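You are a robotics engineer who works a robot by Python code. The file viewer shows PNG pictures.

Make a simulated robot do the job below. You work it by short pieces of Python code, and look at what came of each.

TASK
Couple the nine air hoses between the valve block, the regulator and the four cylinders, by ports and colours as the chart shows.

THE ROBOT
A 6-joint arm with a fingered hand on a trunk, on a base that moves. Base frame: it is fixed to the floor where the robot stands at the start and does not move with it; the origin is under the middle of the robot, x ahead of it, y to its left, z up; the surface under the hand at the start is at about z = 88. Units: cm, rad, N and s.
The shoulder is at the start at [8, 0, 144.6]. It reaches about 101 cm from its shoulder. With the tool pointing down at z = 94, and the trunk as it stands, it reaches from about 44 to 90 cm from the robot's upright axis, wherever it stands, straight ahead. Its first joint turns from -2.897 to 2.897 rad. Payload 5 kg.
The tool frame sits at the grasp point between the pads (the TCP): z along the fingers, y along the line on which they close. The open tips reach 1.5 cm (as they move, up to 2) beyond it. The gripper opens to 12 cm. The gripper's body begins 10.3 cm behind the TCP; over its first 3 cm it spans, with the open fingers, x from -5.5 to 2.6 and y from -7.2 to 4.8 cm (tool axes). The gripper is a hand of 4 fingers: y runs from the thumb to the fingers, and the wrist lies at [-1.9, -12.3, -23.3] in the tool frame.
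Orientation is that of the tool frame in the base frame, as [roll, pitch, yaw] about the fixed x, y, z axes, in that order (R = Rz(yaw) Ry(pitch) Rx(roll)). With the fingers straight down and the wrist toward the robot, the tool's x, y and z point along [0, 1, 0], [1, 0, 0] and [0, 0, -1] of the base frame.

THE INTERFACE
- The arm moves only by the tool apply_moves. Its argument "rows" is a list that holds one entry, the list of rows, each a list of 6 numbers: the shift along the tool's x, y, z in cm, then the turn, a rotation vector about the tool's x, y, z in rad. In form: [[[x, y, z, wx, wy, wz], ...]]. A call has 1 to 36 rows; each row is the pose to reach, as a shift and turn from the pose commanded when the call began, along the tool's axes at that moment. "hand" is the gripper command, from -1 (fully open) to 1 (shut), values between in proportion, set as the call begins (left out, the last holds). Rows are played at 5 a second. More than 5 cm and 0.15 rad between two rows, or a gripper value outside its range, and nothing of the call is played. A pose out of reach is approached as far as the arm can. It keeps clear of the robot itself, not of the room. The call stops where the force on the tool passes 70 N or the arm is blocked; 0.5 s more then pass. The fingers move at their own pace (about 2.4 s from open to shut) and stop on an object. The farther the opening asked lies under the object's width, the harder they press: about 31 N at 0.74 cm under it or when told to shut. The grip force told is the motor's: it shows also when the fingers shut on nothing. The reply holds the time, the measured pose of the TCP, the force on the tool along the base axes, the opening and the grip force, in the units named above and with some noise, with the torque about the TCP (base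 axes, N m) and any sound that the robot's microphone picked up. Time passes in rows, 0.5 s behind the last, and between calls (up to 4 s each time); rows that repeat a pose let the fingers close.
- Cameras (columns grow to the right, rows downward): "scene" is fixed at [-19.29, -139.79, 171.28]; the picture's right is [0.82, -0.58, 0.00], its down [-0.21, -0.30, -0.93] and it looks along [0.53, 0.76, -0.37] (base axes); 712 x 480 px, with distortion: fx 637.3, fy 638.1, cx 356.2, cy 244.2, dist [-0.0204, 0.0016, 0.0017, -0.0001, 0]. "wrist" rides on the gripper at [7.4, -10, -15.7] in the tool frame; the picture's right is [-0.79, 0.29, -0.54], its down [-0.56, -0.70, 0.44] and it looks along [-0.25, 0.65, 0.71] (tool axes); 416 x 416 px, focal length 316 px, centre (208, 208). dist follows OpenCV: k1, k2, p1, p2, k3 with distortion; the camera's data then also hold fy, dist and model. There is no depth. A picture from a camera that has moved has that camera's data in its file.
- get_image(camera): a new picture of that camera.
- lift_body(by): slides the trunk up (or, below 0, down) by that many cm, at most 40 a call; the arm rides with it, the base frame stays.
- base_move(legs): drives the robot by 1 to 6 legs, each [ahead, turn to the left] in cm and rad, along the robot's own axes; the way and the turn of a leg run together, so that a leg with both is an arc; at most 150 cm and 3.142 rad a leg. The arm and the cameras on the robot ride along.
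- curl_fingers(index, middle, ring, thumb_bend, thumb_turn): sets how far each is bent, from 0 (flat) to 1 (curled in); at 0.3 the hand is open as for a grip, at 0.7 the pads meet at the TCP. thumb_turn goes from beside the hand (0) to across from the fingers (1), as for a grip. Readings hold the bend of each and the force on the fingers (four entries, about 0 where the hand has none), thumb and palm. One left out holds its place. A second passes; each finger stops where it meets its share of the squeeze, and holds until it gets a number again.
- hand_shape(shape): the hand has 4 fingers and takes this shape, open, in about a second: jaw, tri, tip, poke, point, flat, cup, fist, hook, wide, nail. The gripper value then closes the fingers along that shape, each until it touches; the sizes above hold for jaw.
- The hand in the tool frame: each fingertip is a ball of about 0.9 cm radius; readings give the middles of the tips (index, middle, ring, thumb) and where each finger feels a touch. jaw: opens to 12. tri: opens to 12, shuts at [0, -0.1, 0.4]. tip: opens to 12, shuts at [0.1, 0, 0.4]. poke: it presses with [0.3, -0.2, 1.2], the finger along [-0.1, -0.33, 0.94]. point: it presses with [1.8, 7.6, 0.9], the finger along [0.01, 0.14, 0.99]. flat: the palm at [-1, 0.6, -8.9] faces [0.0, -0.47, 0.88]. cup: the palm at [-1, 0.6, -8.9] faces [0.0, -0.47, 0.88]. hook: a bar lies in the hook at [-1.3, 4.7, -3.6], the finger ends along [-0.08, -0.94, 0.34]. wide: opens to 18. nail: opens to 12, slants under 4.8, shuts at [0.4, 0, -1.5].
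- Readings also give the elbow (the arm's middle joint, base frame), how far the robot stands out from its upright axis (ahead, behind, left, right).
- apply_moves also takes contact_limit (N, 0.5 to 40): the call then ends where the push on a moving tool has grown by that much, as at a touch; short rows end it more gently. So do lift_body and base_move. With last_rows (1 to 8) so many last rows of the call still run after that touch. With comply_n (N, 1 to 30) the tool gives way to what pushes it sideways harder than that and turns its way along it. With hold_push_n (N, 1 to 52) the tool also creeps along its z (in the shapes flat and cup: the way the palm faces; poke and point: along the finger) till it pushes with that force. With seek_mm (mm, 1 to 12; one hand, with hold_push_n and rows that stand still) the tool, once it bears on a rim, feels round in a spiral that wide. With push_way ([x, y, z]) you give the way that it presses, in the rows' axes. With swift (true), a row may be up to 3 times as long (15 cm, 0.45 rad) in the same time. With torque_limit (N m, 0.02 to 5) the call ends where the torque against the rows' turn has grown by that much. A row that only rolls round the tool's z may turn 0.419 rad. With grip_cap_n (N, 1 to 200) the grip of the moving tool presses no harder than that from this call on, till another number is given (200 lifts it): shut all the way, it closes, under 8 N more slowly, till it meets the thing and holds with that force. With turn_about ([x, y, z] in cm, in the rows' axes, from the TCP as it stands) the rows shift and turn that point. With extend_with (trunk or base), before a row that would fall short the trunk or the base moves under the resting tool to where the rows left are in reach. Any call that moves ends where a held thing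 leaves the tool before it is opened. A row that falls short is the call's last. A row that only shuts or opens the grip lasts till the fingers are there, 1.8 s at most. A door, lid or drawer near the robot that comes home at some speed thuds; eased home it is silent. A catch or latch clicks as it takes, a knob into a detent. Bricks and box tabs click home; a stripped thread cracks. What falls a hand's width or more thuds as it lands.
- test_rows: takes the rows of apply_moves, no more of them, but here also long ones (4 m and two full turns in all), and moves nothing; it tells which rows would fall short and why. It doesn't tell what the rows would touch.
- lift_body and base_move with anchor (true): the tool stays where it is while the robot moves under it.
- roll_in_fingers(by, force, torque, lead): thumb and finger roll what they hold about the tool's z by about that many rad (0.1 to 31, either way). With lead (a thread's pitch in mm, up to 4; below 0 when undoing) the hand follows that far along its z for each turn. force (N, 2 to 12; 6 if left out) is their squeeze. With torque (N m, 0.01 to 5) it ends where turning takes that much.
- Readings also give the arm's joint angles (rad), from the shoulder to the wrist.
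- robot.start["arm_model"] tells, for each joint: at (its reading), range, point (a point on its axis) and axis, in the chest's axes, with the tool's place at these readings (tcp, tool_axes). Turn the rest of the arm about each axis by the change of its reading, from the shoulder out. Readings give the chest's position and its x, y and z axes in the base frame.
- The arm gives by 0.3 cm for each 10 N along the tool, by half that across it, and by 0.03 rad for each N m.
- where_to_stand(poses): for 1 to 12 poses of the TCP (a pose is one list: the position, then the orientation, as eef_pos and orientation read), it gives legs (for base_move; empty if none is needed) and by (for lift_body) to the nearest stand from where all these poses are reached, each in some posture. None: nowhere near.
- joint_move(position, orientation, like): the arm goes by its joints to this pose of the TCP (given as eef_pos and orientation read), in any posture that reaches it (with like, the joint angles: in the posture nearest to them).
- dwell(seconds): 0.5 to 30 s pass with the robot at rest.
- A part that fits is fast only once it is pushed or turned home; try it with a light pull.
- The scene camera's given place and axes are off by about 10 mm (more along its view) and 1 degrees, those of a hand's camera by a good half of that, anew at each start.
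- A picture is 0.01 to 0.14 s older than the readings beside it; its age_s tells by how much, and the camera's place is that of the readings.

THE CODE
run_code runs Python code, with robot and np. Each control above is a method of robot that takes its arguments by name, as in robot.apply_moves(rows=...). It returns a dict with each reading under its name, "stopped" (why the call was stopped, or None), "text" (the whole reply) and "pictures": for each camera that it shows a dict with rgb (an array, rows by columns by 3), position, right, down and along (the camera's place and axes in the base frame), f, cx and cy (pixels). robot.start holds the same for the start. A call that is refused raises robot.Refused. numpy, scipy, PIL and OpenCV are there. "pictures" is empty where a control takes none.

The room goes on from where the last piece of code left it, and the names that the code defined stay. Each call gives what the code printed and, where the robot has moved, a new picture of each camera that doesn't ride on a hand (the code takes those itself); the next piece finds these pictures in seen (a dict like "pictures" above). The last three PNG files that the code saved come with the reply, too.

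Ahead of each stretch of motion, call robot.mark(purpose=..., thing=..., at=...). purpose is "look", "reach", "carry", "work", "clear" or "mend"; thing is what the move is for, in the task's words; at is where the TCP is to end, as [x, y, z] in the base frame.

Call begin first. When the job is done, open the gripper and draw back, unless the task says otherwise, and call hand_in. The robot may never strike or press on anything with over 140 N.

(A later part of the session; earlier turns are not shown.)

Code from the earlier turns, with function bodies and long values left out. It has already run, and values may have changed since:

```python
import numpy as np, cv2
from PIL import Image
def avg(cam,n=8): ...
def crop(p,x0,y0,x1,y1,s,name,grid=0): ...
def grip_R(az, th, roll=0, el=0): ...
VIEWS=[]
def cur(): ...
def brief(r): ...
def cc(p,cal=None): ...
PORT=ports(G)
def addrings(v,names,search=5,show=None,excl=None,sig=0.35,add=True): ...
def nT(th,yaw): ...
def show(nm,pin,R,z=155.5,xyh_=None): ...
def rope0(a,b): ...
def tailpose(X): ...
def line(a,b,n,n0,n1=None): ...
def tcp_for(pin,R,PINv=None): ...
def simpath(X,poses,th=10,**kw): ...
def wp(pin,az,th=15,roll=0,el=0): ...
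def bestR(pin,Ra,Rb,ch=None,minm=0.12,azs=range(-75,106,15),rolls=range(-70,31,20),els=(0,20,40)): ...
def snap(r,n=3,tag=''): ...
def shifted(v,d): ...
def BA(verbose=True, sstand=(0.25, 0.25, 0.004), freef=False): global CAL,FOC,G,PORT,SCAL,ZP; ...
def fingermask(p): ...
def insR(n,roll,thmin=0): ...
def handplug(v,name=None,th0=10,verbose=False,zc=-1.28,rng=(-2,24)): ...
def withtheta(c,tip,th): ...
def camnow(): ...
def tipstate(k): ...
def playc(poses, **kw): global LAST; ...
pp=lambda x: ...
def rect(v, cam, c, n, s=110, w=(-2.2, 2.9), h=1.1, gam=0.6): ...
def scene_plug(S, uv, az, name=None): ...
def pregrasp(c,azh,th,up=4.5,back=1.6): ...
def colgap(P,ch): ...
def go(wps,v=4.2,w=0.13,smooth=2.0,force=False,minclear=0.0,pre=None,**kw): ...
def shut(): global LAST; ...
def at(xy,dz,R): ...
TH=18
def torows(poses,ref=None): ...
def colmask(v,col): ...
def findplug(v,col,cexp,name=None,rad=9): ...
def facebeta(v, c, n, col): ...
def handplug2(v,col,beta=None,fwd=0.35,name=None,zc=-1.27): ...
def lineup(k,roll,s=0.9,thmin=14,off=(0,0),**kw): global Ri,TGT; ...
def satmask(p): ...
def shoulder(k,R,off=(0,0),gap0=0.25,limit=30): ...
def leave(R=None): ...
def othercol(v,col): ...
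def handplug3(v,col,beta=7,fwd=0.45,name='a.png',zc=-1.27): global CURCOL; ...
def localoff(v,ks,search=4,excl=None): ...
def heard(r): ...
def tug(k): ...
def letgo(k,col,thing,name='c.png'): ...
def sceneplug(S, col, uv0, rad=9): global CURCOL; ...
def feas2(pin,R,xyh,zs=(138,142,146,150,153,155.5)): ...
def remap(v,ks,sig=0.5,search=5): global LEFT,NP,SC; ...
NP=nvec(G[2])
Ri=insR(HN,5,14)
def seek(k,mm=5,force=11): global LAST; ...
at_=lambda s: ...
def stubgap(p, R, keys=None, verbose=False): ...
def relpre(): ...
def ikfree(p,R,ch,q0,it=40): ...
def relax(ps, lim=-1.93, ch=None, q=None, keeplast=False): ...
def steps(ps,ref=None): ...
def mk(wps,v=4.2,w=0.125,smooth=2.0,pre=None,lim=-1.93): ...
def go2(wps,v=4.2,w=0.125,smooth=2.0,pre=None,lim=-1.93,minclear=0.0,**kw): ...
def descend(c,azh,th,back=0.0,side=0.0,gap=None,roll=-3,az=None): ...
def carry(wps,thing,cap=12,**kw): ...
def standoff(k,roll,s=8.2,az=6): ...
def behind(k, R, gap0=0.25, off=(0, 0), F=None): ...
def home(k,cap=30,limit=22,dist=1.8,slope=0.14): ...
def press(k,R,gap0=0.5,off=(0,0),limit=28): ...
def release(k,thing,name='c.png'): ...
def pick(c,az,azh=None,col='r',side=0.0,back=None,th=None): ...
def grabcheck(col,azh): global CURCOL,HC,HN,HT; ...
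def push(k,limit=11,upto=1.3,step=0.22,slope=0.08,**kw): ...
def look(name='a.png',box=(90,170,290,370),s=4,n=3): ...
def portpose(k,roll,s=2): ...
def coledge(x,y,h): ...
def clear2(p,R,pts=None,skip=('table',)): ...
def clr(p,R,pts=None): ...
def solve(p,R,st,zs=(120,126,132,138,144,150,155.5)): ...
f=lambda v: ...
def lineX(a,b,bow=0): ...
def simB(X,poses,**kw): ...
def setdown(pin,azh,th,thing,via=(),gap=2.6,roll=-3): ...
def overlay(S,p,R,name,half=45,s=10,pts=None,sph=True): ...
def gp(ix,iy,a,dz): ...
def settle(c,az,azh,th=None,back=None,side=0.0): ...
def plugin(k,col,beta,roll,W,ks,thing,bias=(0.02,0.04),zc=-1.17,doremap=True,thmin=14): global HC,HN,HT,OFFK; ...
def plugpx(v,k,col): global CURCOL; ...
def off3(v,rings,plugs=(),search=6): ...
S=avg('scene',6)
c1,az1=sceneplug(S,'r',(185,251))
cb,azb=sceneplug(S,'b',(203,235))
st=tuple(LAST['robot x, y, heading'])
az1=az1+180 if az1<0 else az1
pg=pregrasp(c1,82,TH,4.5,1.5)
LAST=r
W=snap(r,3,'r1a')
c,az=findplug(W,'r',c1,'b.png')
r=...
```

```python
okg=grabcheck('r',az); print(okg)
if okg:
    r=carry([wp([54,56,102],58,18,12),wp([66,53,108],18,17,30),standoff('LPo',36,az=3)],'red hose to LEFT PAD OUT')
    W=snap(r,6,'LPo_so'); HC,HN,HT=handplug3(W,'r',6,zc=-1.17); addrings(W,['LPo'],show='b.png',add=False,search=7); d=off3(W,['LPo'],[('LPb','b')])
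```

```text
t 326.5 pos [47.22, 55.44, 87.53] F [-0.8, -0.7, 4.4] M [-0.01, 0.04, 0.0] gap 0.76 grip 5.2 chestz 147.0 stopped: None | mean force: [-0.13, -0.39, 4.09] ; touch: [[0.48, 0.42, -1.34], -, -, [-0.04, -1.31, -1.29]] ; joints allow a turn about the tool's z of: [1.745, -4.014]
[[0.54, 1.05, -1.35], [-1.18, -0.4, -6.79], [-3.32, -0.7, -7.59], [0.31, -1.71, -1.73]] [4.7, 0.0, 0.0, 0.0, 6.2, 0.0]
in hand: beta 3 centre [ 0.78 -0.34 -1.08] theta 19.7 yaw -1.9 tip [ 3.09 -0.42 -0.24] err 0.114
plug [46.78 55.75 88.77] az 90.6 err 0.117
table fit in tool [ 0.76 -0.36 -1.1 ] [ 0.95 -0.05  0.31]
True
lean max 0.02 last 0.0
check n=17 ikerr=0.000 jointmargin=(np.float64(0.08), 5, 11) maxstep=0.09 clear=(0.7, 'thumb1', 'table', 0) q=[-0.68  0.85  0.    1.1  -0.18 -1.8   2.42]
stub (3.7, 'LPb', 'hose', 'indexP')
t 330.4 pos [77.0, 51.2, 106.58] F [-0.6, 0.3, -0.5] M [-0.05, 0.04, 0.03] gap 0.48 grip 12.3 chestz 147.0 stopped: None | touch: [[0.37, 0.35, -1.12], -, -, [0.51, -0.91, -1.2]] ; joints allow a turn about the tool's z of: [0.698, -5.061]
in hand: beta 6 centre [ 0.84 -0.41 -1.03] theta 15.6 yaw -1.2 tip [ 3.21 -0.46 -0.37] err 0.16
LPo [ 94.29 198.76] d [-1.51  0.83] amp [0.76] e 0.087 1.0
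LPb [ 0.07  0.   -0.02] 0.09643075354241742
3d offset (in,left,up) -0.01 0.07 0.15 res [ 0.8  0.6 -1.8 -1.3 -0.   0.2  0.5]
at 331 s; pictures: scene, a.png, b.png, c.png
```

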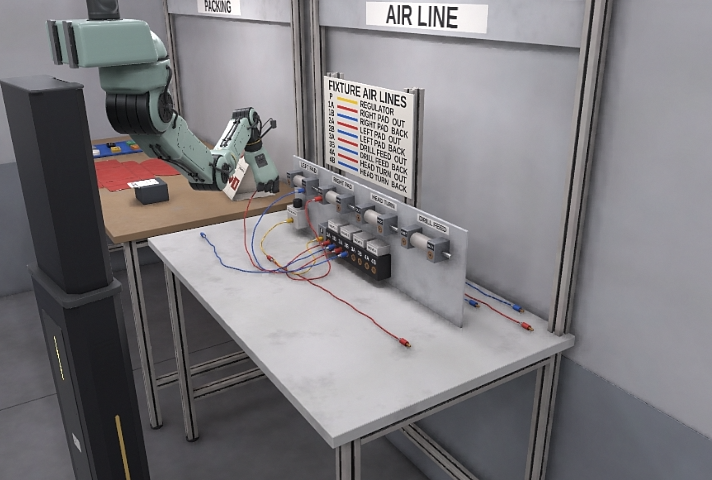

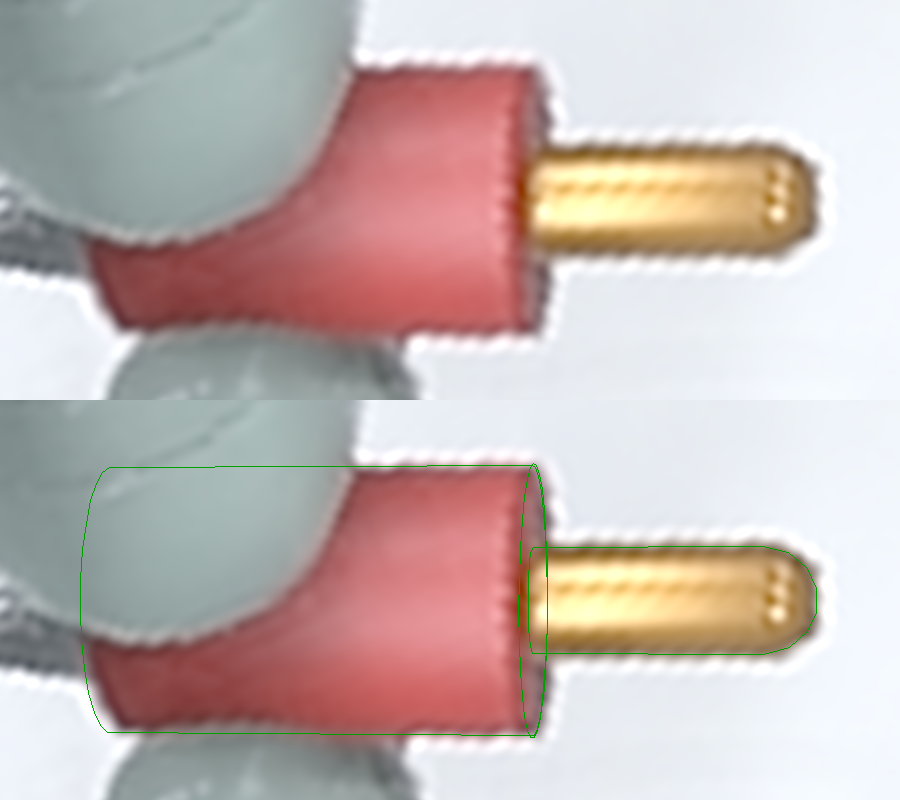

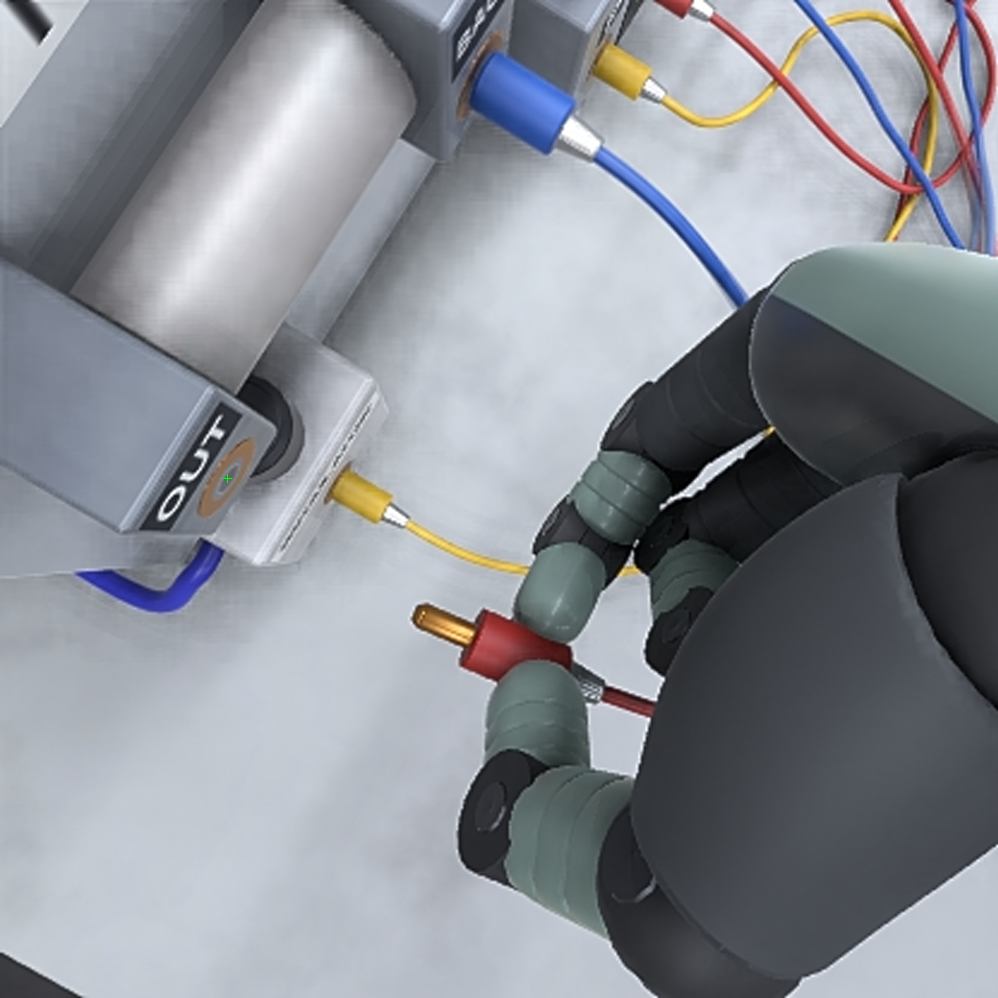

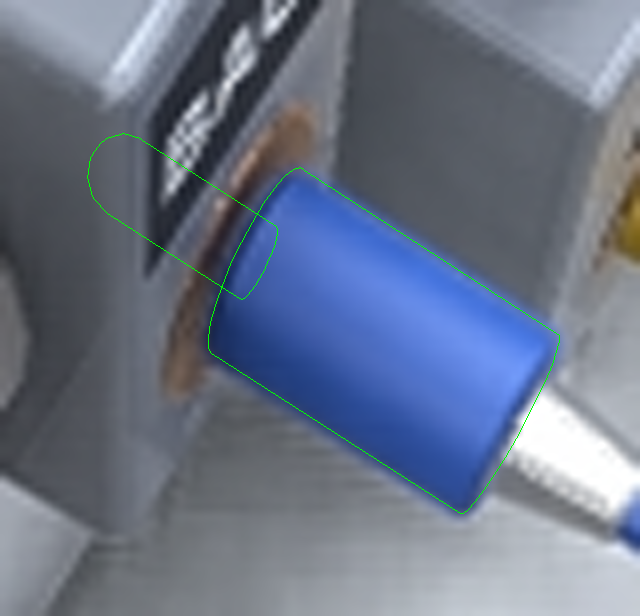

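```python
okp=plugin('LPo','r',9,37,W,['LPo'],'red hose plug into LEFT PAD OUT',bias=(-0.02,0.15),doremap=False)
```

```text
in hand: beta 9 centre [ 0.85 -0.42 -1.05] theta 13.0 yaw -2.6 tip [ 3.25 -0.54 -0.5 ] err 0.162
LPo px [-1.51  0.83] amp [0.76] 0.09
local offset (in,left,up) 0.05 0.08 -0.01
check n=4 ikerr=0.000 jointmargin=(np.float64(0.24), 5, 0) maxstep=0.18 clear=(0.9, 'thumb1', 'LPo', 3) q=[-0.6   1.07  0.    0.63 -0.13 -1.59  2.5 ]
t 332.2 pos [81.1, 50.89, 106.01] F [-1.0, -0.2, 0.6] M [-0.01, -0.05, 0.03] gap 0.47 grip 13.6 chestz 147.0 stopped: None | touch: [[0.44, 0.45, -1.03], -, -, [0.37, -0.92, -1.24]] ; joints allow a turn about the tool's z of: [0.524, -4.189]
LPo tip-port (in, left, up) [-1.2  0.   0.1] dir [ 1.   -0.01  0.01]
t 334.6 pos [82.87, 50.91, 106.18] F [-5.2, -0.3, 0.7] M [-0.01, -0.05, -0.04] gap 0.47 grip 14.6 chestz 147.02 stopped: None | touch: [[0.36, 0.39, -1.08], -, -, [0.49, -0.9, -1.16]] ; joints allow a turn about the tool's z of: [0.175, -4.014]
LPo tip-port (in, left, up) [0.83 0.12 0.23] dir [ 1.   -0.01  0.02]
[13.7, 0.0, 0.0, 0.1, 14.0, 0.0] [0.59, 0.98, -1.44] [0.4, -1.48, -1.66]
t 336.5 pos [83.92, 50.91, 106.35] F [-20.3, -1.1, 0.3] M [0.04, -0.16, -0.16] gap 0.35 grip 29.6 chestz 147.09 stopped: None | touch: [[0.2, 0.38, -0.94], -, -, [0.23, -0.85, -1.16]] ; joints allow a turn about the tool's z of: [0.0, -3.84] ; heard: snap
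LPo tip-port (in, left, up) [1.73 0.08 0.39] dir [ 1.   -0.01  0.02]
[32.0, 0.0, 0.0, 0.1, 27.8, 0.0] [0.48, 1.03, -1.39] [0.17, -1.37, -1.68] SNAP
t 337.8 pos [82.98, 50.82, 106.17] F [3.6, -1.7, -2.6] M [0.02, 0.26, -0.1] gap 0.26 grip 18.2 chestz 147.01 stopped: None | touch: [[1.68, 0.3, -0.61], -, -, [0.83, -0.82, -1.02]] ; joints allow a turn about the tool's z of: [0.175, -4.014]
LPo tip-port (in, left, up) [ 0.89 -0.08  0.28] dir [ 1.   -0.02  0.01]
pull 3.7
at 338 s; pictures: scene, a.png
```

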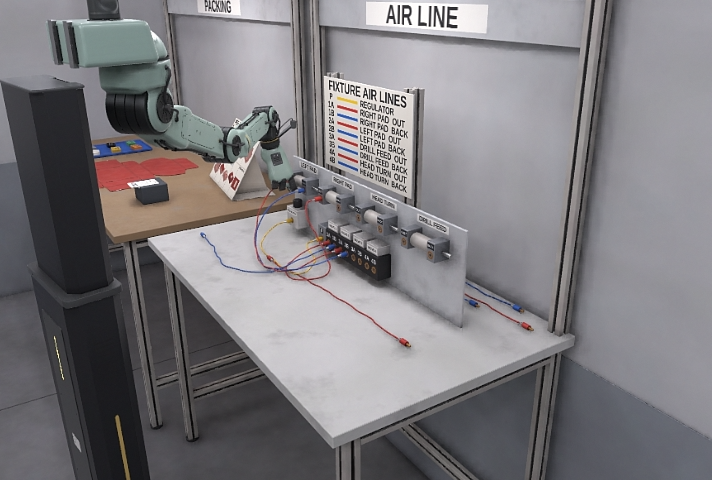

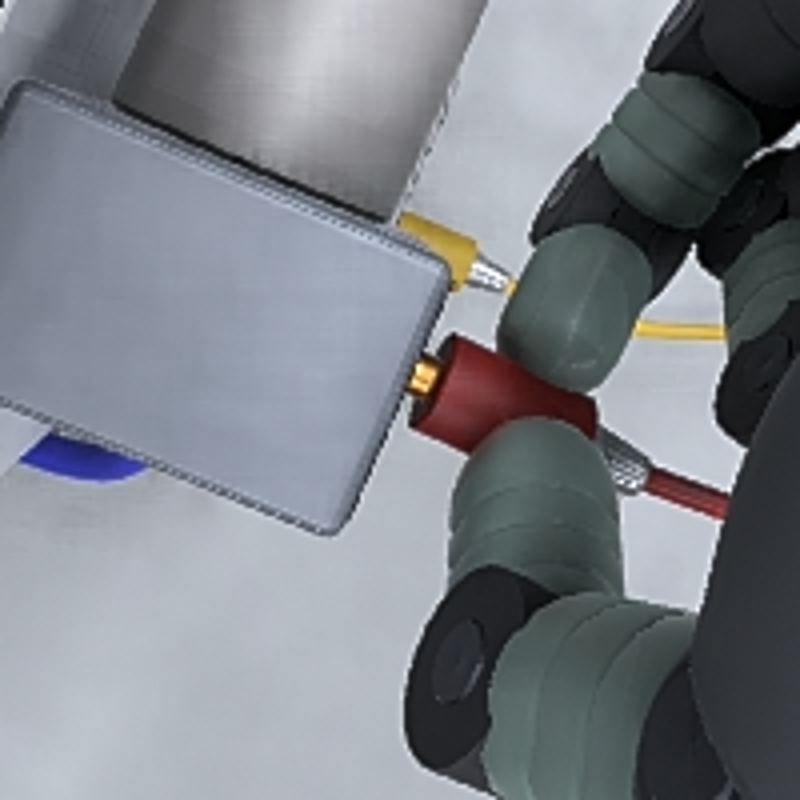

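```python
Wd=release('LPo','red hose at LEFT PAD OUT',name='a.png')
S=avg('scene',4); c1,az1=sceneplug(S,'b',(203,235))
pg=pregrasp(c1,80,TH,4.5,1.5)
robot.mark(purpose="reach",thing="blue hose of 1B, other plug",at=[c1[0],c1[1],87.5])
r=go2([wp([71,56,110],22,18,26),wp([60,62,101],62,18,5),pg])
W=snap(r,3,'b1a'); CURCOL='b'; c,az=findplug(W,'b',c1,'b.png'); print(c,az)
if np.linalg.norm(c[:2]-c1[:2])<1.8 and abs(az-80)<20:
    r=pick(c,az,col='b')
```

```text
lean max 0.0 last 0.0
t 339.3 pos [80.55, 49.45, 108.55] F [-0.4, -0.2, -0.7] M [-0.01, 0.02, -0.02] gap 2.64 grip 0.0 chestz 147.02 stopped: None | joints allow a turn about the tool's z of: [0.698, -5.061]
scene plug [57.96 66.  ] az -110 cost 21.2
lean max 0.0 last 0.0
check n=15 ikerr=0.000 jointmargin=(np.float64(0.17), 5, 2) maxstep=0.10 clear=(4.2, 'thumb1', 'table', 14) q=[-1.11  0.58  0.    1.04 -0.67 -1.24  1.59]
stub (2.2, 'LPo', 'hose', 'indexD')
t 342.8 pos [57.13, 63.26, 91.58] F [-0.3, 0.1, 0.5] M [0.0, 0.02, 0.02] gap 2.68 grip 0.0 chestz 146.97 stopped: None | joints allow a turn about the tool's z of: [0.698, -2.618]
plug [58.12 65.94 88.77] az 84.5 err 0.101
[58.12 65.94 88.77] 84.47530841799708
lean max 0.0 last 0.0
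check n=10 ikerr=0.000 jointmargin=(np.float64(0.69), 3, 9) maxstep=0.08 clear=(-0.6, 'thumb1', 'table', 9) q=[-1.09  0.67  0.    0.73 -0.71 -1.01  1.67]
t 346.1 pos [58.35, 65.74, 87.47] F [-1.4, 0.8, 1.1] M [0.0, -0.01, -0.03] gap 2.68 grip 0.1 chestz 146.97 stopped: stopped in row 9: the force on the tool changed by as much as was asked; the commanded pose now lies on the row's line, as far along as the tool got | touch: [-, -, -, [-0.32, -2.61, -0.72]] ; joints allow a turn about the tool's z of: [0.175, -2.094] ; stopped in row 9: the force on the tool changed by as much as was asked; the commanded pose now lies on the row's line, as far along as the tool got
tips [60.38 65.37 89.09] [55.6  65.62 89.18] want [58.07 65.46 88.98]
at 346 s; pictures: scene, a.png, b.png, c.png
```

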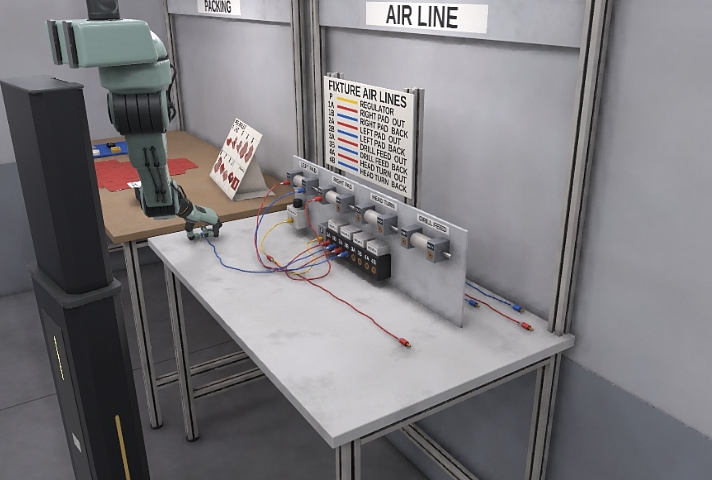

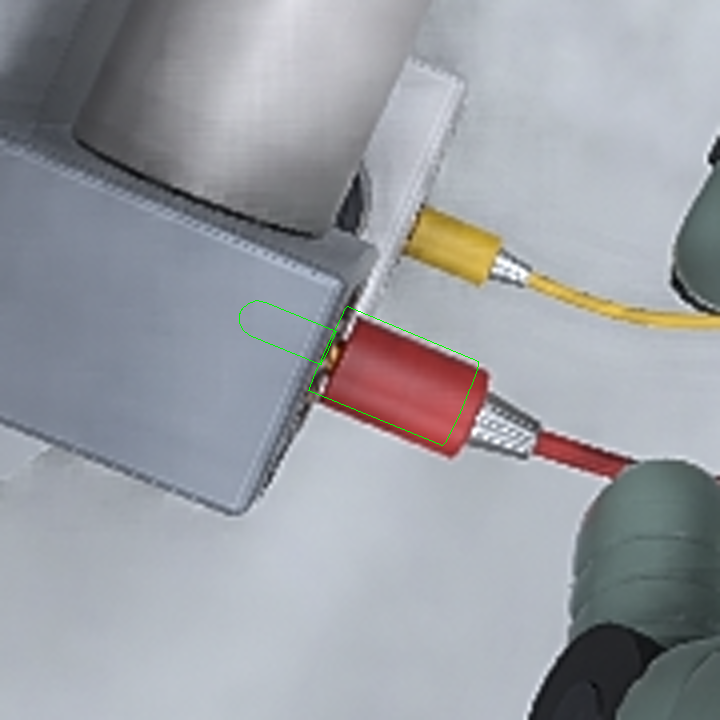

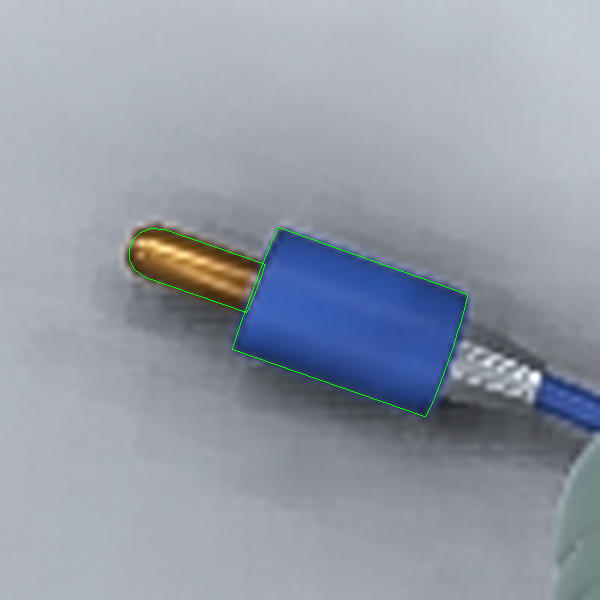

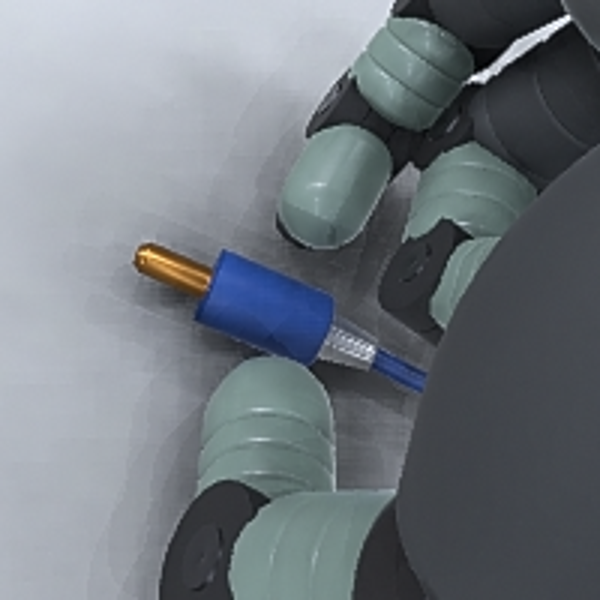

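```python
tags=[v.get('tag') for v in VIEWS]; print(tags[-45:])
def strip(v,k,s=130):
    cam=cc(v); return rect(v,cam,PORT[k]-1.07*NP,NP,s=s,w=(-1.6,2.0),h=1.0)
ims=[]
for t,k in [('LPodone','LPo'),('LPbdone','LPb'),('rpo7','RPo'),('rpo8','RPo'),('2Bdone','2B'),('2Adone','2A'),('1B_d','1B'),('rpo6','RPo')]:
    v=[x for x in VIEWS if x.get('tag')==t]
    if v:
        im=np.ascontiguousarray(strip(v[-1],k)); cv2.putText(im,t+' camx %.1f'%((cc(v[-1])['position']-PORT[k])@NP),(5,20),0,0.6,(0,0,0),2); ims.append(im)
while len(ims)%2: ims.append(ims[-1]*0)
Image.fromarray(np.vstack([np.hstack(ims[i:i+2]) for i in range(0,len(ims),2)])).save('a.png')
```

```text
['RPodone', 'b1b', 'b1b_down', 'b1b_shut', '1B_so', '1B_lu', '1B_p', '1B_h', '1B_b', '1B_c', '1B_d', '1Bdone', 'r1b', 'down', 'shut', '2A_so', '2A_lu', 'look', '2Adone', 'standM', 'b2b', 'look', 'look', 'look', 'b2a', 'look', 'look', 'shut', '2B_so', 'look', '2Bdone', 'b2b2', 'down', 'shut', 'LPb_so', 'look', 'LPbdone', 'r1a', 'down', 'shut', 'LPo_so', 'look', 'LPodone', 'b1a', 'down']
at 346 s; pictures: a.png
```

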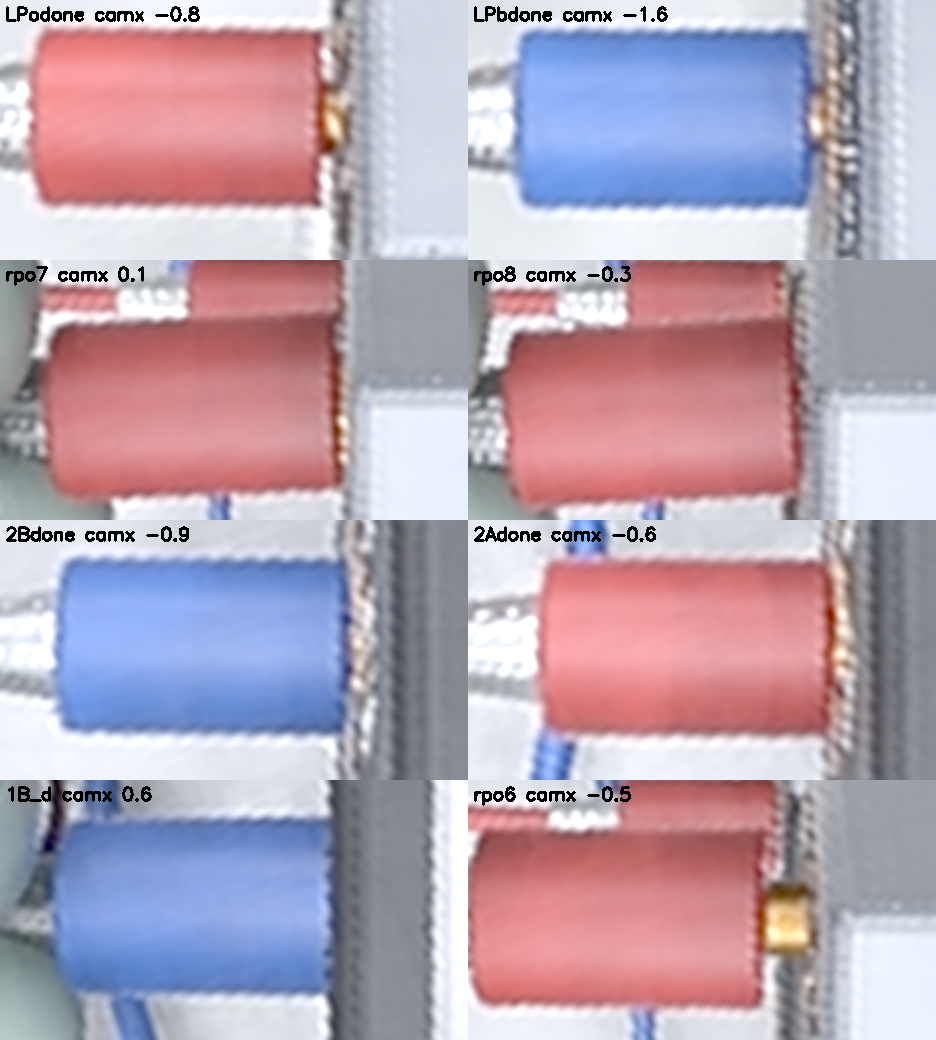

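```python
okg=grabcheck('b',az); print(okg)
st=tuple(LAST['robot x, y, heading'])
for roll in (0,15,30): print(roll,[(lambda f:f[0] if f else None)(feas2(*portpose('RPb',roll,s),st,zs=(155.5,))) for s in(1.5,8)],stubgap(tcp_for(*portpose('RPb',roll,1.6)),portpose('RPb',roll)[1]))
if okg:
    p,R=cur(); robot.mark(purpose="carry",thing="blue hose to RIGHT PAD BACK",at=list(standoff('RPb',28,az=3)[0]))
    r=go2([(p+[0,-0.5,3],R),wp([55,56,96],74,18,0)],pre=[(p+[0,0,0.6],R)],grip_cap_n=12,hand=1.0,minclear=-1)
    r=robot.lift_body(by=8.5); LAST=r; brief(r)
    wps=[wp([54,38,109],52,18,10),wp([62,20,110],20,18,24),standoff('RPb',28,az=3)]; ps,ok,worst=mk(wps)
```

```text
t 348.7 pos [58.25, 65.78, 87.51] F [-1.1, -0.4, 3.3] M [0.0, 0.03, -0.04] gap 0.72 grip 5.0 chestz 147.04 stopped: None | mean force: [-0.58, -0.09, 4.09] ; touch: [[0.43, 0.45, -1.38], -, -, [0.14, -1.22, -1.19]] ; joints allow a turn about the tool's z of: [0.175, -2.094]
[[0.47, 1.05, -1.52], [-1.05, -0.24, -6.72], [-3.22, -0.6, -7.6], [0.31, -1.74, -1.64]] [4.7, 0.0, 0.1, 0.1, 6.6, 0.1]
in hand: beta 3 centre [ 0.68 -0.36 -1.1 ] theta 20.5 yaw -2.6 tip [ 2.98 -0.47 -0.24] err 0.1
plug [57.8  65.94 88.77] az 88.5 err 0.129
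table fit in tool [ 0.69 -0.4  -1.17] [ 0.95 -0.07  0.3 ]
True
0 [0.15, 0.04] [(5.1, 'RPo', 'plug', 'thumb2'), (5.9, 'RPo', 'hose', 'thumb2'), (12.5, '1B', 'plug', 'thumb1')]
15 [0.17, 0.07] [(5.9, 'RPo', 'plug', 'thumb1'), (6.9, 'RPo', 'hose', 'thumb1'), (11.6, '2B', 'plug', 'indexD')]
30 [0.21, 0.12] [(6.6, 'RPo', 'plug', 'thumb1'), (7.6, 'RPo', 'hose', 'thumb1'), (10.4, '2B', 'plug', 'indexD')]
lean max 0.0 last 0.0
check n=6 ikerr=0.000 jointmargin=(np.float64(0.52), 5, 5) maxstep=0.20 clear=(0.7, 'thumb1', 'table', 0) q=[-1.1   0.4   0.    1.44 -0.62 -1.48  1.54]
stub (14.4, 'LPo', 'hose', 'palm2')
t 350.4 pos [55.55, 55.82, 94.45] F [0.4, -0.9, -0.4] M [0.01, -0.01, -0.01] gap 0.56 grip 11.5 chestz 147.05 stopped: None | touch: [[0.51, 0.43, -1.32], -, -, [0.32, -0.91, -1.25]] ; joints allow a turn about the tool's z of: [1.571, -4.189]
t 351.9 pos [55.58, 55.83, 102.86] F [-0.4, 0.7, -0.6] M [0.04, -0.01, 0.02] gap 0.56 grip 12.0 chestz 155.36 stopped: None | touch: [[0.48, 0.41, -1.3], -, -, [0.24, -0.86, -1.34]]
lean max 0.08 last 0.01
check n=14 ikerr=0.000 jointmargin=(np.float64(0.08), 5, 6) maxstep=0.14 clear=(7.3, 'indexD', 'RPb', 13) q=[-0.24  0.32  0.    1.79 -0.25 -1.93  1.92]
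stub (8.1, 'RPo', 'hose', 'thumb1')
at 352 s; pictures: scene, c.png
```

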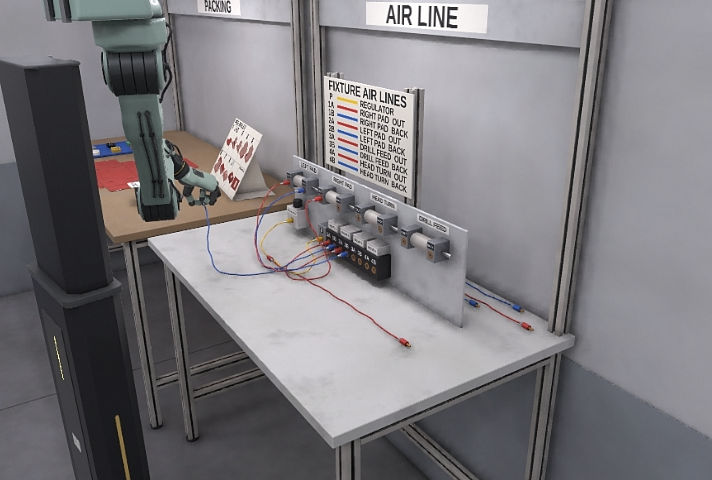

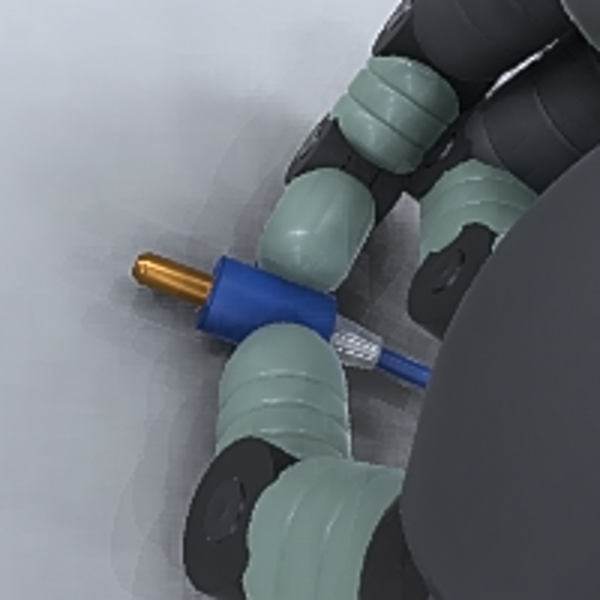

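```python
r=go2(wps)
W=snap(r,6,'RPb_so'); HC,HN,HT=handplug3(W,'b',6,zc=-1.17); addrings(W,['RPb','HTo'],show='b.png',add=False,search=7); d=off3(W,['RPb','HTo'])
```

```text
lean max 0.08 last 0.01
check n=14 ikerr=0.000 jointmargin=(np.float64(0.08), 5, 6) maxstep=0.14 clear=(7.3, 'indexD', 'RPb', 13) q=[-0.24  0.32  0.    1.79 -0.25 -1.93  1.92]
stub (8.1, 'RPo', 'hose', 'thumb1')
t 355.2 pos [75.41, 17.24, 106.86] F [-0.5, 1.0, 0.4] M [0.04, -0.02, 0.0] gap 0.47 grip 12.2 chestz 155.36 stopped: None | touch: [[0.53, 0.38, -1.2], -, -, [0.46, -0.94, -1.29]] ; joints allow a turn about the tool's z of: [0.175, -4.014]
in hand: beta 6 centre [ 0.85 -0.4  -1.05] theta 15.6 yaw -1.3 tip [ 3.21 -0.45 -0.39] err 0.168
RPb [ 92.25 201.2 ] d [1.05 0.1 ] amp [0.86] e 0.106 1.0
HTo [193.22  51.31] d [ 1.23 -0.22] amp [0.64] e 0.065 1.0
3d offset (in,left,up) -0.07 -0.02 0.05 res [ 0.1  0.1 -0.1 -0.1 -0.2 -0.1  0.2]
at 355 s; pictures: scene, a.png, b.png
```

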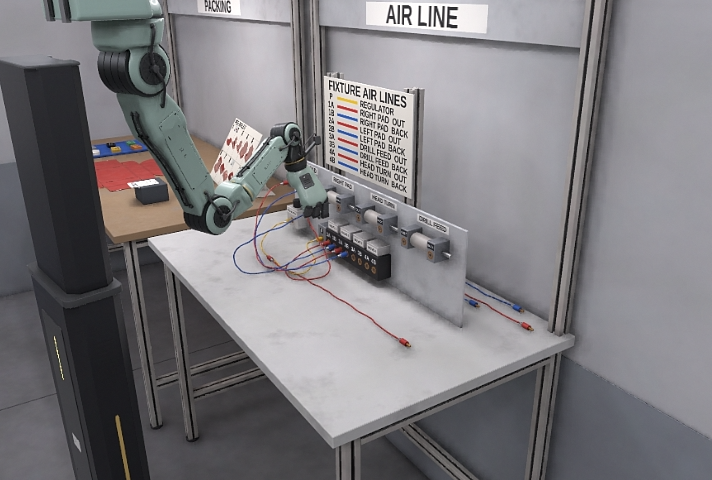

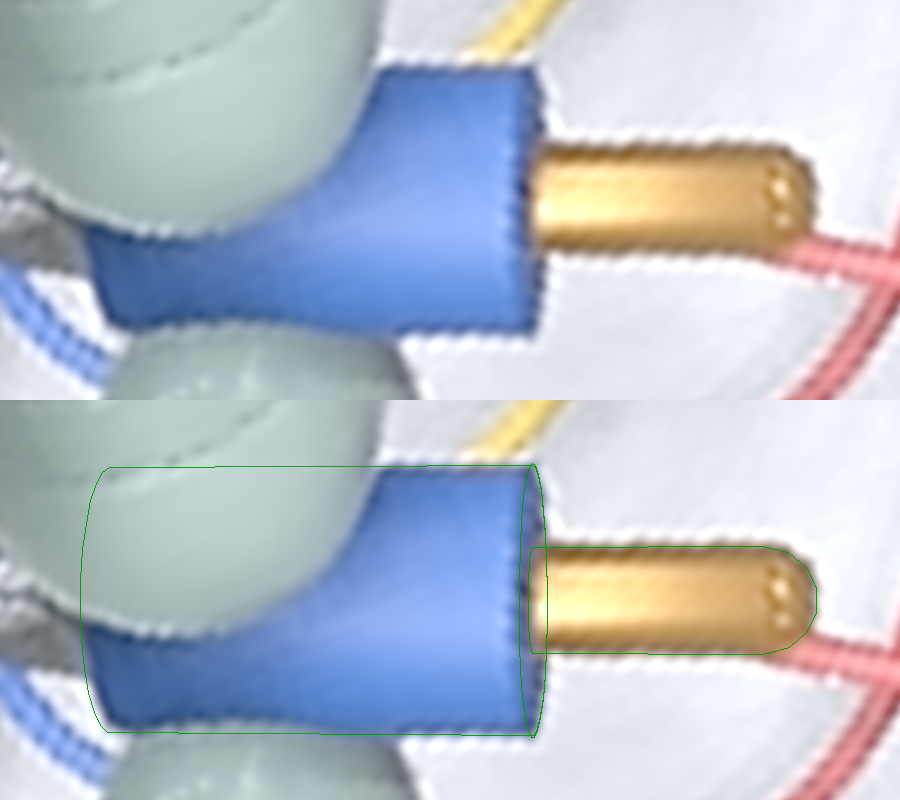

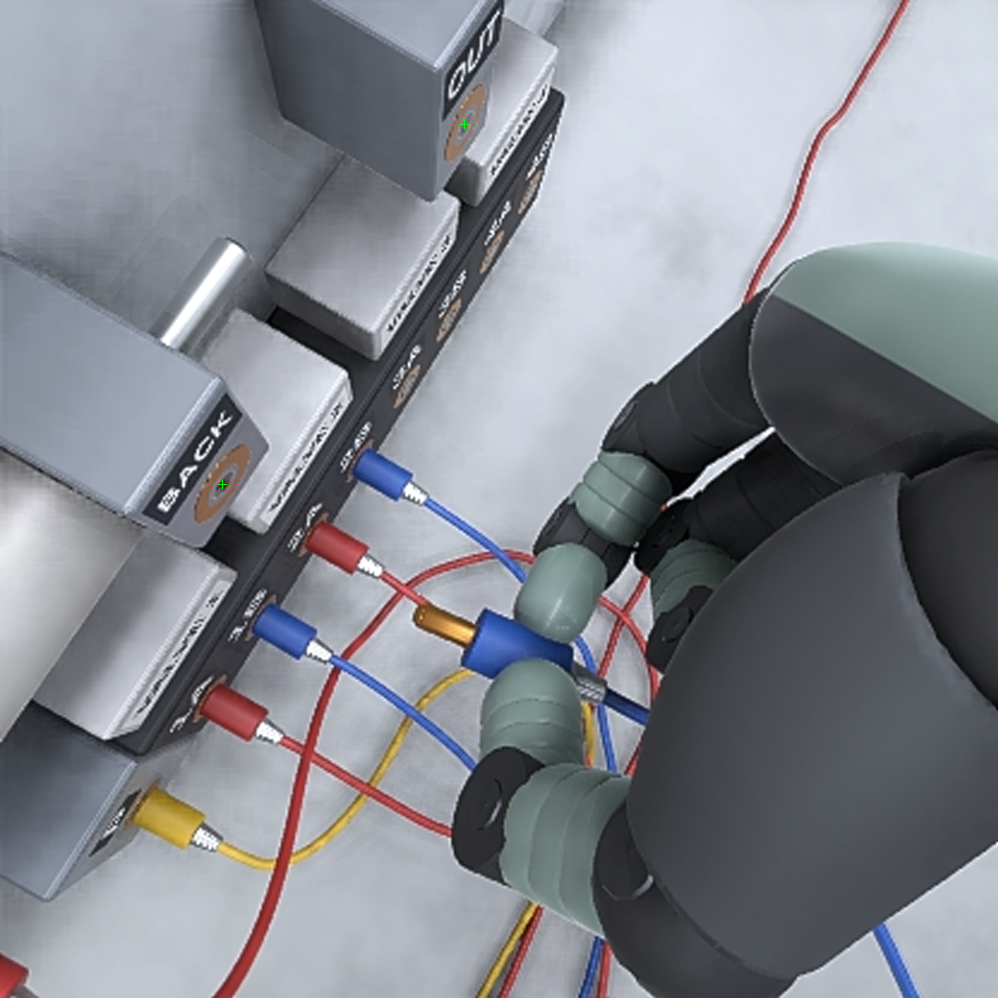

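```python
_tug=tug
def tug(k):
    global WT0,WT1
    WT0=snap(LAST,4,k+'_snap'); r=_tug(k); WT1=snap(r,4,k+'_tug'); return r
okp=plugin('RPb','b',7,29,W,['RPb','HTo'],'blue hose plug into RIGHT PAD BACK',bias=(0.0,0.12),doremap=False)
if okp:
    ims=[]
    for v in (WT0,WT1):
        ims.append(rect(v,cc(v),PORT['RPb']-1.07*NP,NP,s=150,w=(-2.6,3.0),h=1.6))
    Image.fromarray(np.vstack(ims)).save('b.png')
```

```text
in hand: beta 7 centre [ 0.85 -0.4  -1.05] theta 14.8 yaw -1.8 tip [ 3.23 -0.48 -0.43] err 0.169
RPb px [1.05 0.1 ] amp [0.86] 0.11
HTo px [ 1.23 -0.22] amp [0.64] 0.07
local offset (in,left,up) -0.06 -0.04 0.01
check n=4 ikerr=0.000 jointmargin=(np.float64(0.08), 5, 0) maxstep=0.11 clear=(1.2, 'thumb1', 'RPb', 3) q=[-0.19  0.49  0.    1.5  -0.22 -1.86  2.01]
t 356.4 pos [79.85, 16.89, 105.81] F [-0.4, 0.7, -0.6] M [0.01, 0.01, 0.0] gap 0.46 grip 12.6 chestz 155.3 stopped: None | touch: [[0.49, 0.42, -1.26], -, -, [0.38, -0.92, -1.18]] ; joints allow a turn about the tool's z of: [0.349, -4.538]
RPb tip-port (in, left, up) [-0.9  -0.1   0.02] dir [1. 0. 0.]
t 358.7 pos [81.45, 16.91, 106.23] F [-5.3, 1.4, -0.5] M [-0.01, -0.11, -0.03] gap 0.43 grip 15.2 chestz 155.43 stopped: None | touch: [[0.39, 0.38, -1.1], -, -, [0.38, -0.94, -1.1]] ; joints allow a turn about the tool's z of: [0.349, -4.712]
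RPb tip-port (in, left, up) [0.93 0.01 0.44] dir [ 1.  0. -0.]
[13.3, 0.0, 0.1, 0.0, 13.8, 0.0] [0.5, 1.02, -1.34] [0.47, -1.59, -1.67]
t 360.8 pos [82.45, 17.03, 106.19] F [-20.0, 2.4, 1.3] M [0.02, -0.17, -0.1] gap 0.35 grip 29.9 chestz 155.32 stopped: None | touch: [[0.23, 0.35, -0.96], -, -, [0.15, -0.82, -1.13]] ; joints allow a turn about the tool's z of: [0.698, -4.712] ; heard: snap
RPb tip-port (in, left, up) [1.73 0.01 0.39] dir [ 1.  0. -0.]
[29.9, 0.1, 0.0, 0.0, 29.4, 0.0] [0.5, 1.02, -1.34] [0.05, -1.51, -1.73] SNAP
t 362.0 pos [81.98, 17.04, 106.29] F [8.0, -0.2, -1.6] M [0.01, 0.14, 0.02] gap 0.24 grip 18.3 chestz 155.42 stopped: None | touch: [[0.53, 0.38, -0.98], -, -, [0.38, -0.9, -1.11]] ; joints allow a turn about the tool's z of: [0.349, -4.712]
RPb tip-port (in, left, up) [1.31 0.01 0.29] dir [ 1.  0. -0.]
pull 8.0
at 362 s; pictures: scene, a.png, b.png
```

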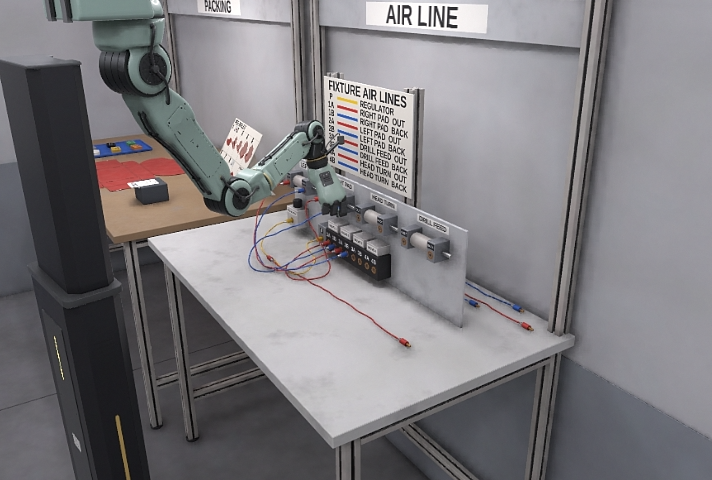

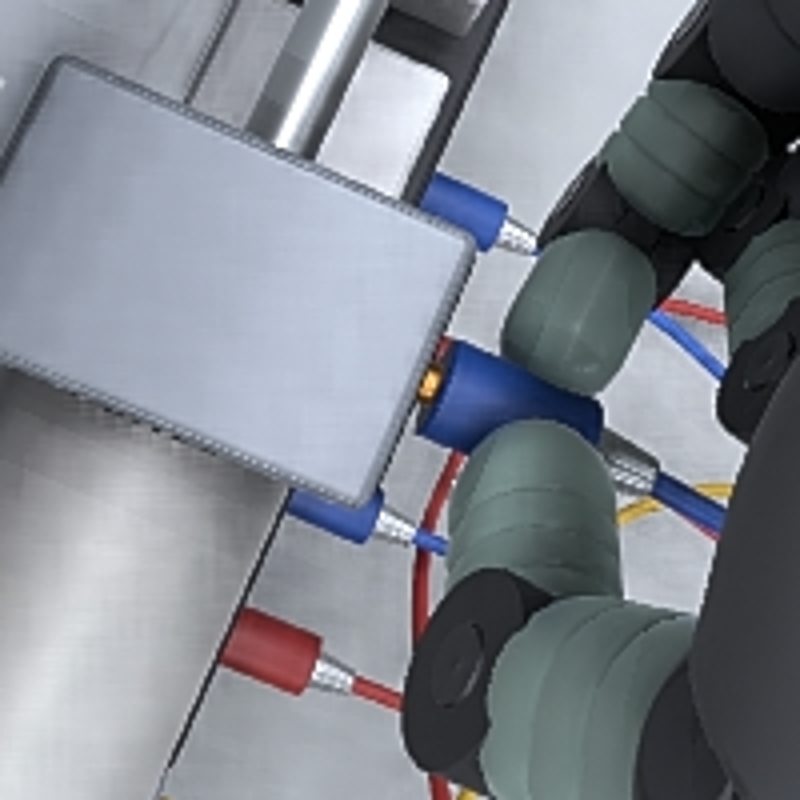

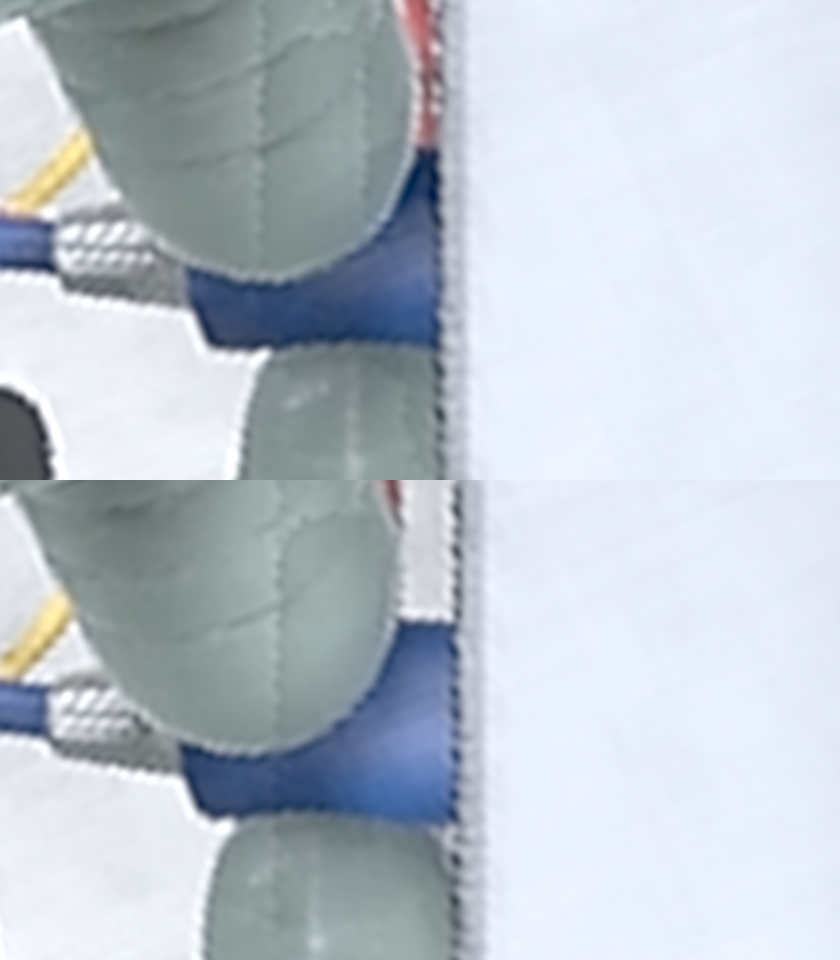

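```python
robot.mark(purpose="work",thing="blue hose plug in RIGHT PAD BACK",at=list(cur()[0]-1.8*NP))
r=behind('RPb',Ri,gap0=0.2,off=(0.0,0.25))
WA=snap(r,5,'RPb_b'); Image.fromarray(rect(WA,cc(WA),PORT['RPb']-1.07*NP,NP,s=200,w=(-2.4,2.2),h=1.2)).save('a.png'); print((cc(WA)['position']-PORT['RPb'])@NP)
```

```text
check n=6 ikerr=0.000 jointmargin=(np.float64(0.12), 5, 4) maxstep=0.02 clear=(1.3, 'thumb1', 'barrel', 0) q=[-0.21  0.44  0.    1.57 -0.23 -1.89  2.02]
t 365.8 pos [79.93, 17.31, 105.99] F [0.4, 0.0, 0.0] M [0.01, 0.0, 0.04] gap 2.45 grip 0.1 chestz 155.45 stopped: None | joints allow a turn about the tool's z of: [0.175, -4.538]
pinch [-3.65  0.05  0.02]
-0.02791821277995032
at 366 s; pictures: scene, a.png
```

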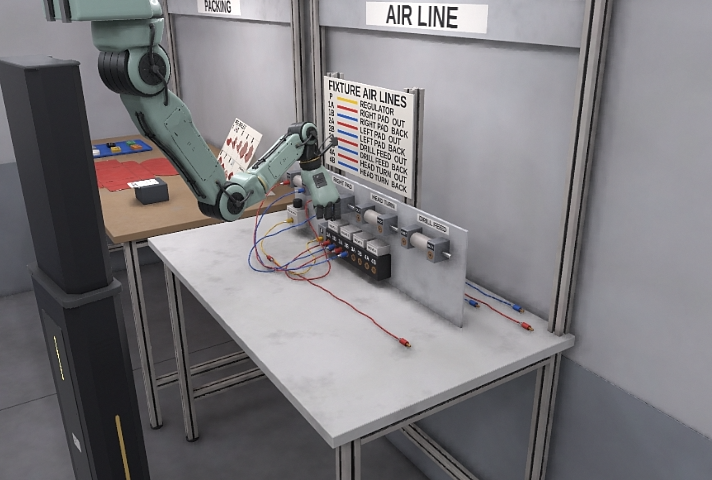

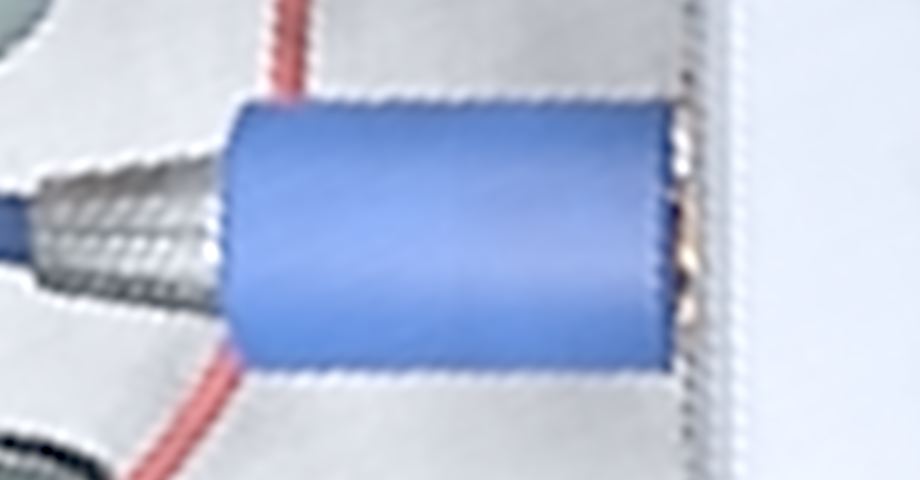

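```python
r=press('RPb',Ri,0.1,off=(0.0,0.25),limit=26)
WB=snap(r,5,'RPb_c'); print((cc(WB)['position']-PORT['RPb'])@NP)
Image.fromarray(np.vstack([rect(v,cc(v),PORT['RPb']-1.07*NP,NP,s=200,w=(-2.4,2.2),h=1.0) for v in(WA,WB)])).save('a.png')
```

```text
t 367.1 pos [80.36, 17.19, 105.96] F [0.7, -0.2, -0.2] M [0.0, 0.02, 0.02] gap 0.05 grip 9.6 chestz 155.45 stopped: None | mean force: [0.02, -0.16, 0.12] ; touch: [[0.49, 0.11, -1.18], -, -, [0.37, -0.53, -1.34]] ; joints allow a turn about the tool's z of: [0.349, -4.538]
[0.52, 0.92, -1.39] [0.27, -1.25, -1.54] [1.7, 0.1, 0.0, 0.1, 1.9, 0.1]
t 369.1 pos [80.58, 17.11, 106.11] F [-6.2, -0.1, -1.1] M [0.02, -0.07, -0.05] gap 0.0 grip 13.8 chestz 155.4 stopped: stopped in row 8: the force on the tool changed by as much as was asked; the commanded pose now lies on the row's line, as far along as the tool got | touch: [[0.6, 0.09, -1.23], -, -, [0.27, -0.51, -1.2]] ; joints allow a turn about the tool's z of: [0.349, -4.538] ; stopped in row 8: the force on the tool changed by as much as was asked; the commanded pose now lies on the row's line, as far along as the tool got
pinch [-3.01 -0.08  0.09] [0.55, 0.69, -1.4] [0.17, -1.05, -1.63] [11.1, 0.1, 0.1, 0.0, 10.8, 0.0] no snap
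0.7377168922486107
at 369 s; pictures: scene, a.png
```

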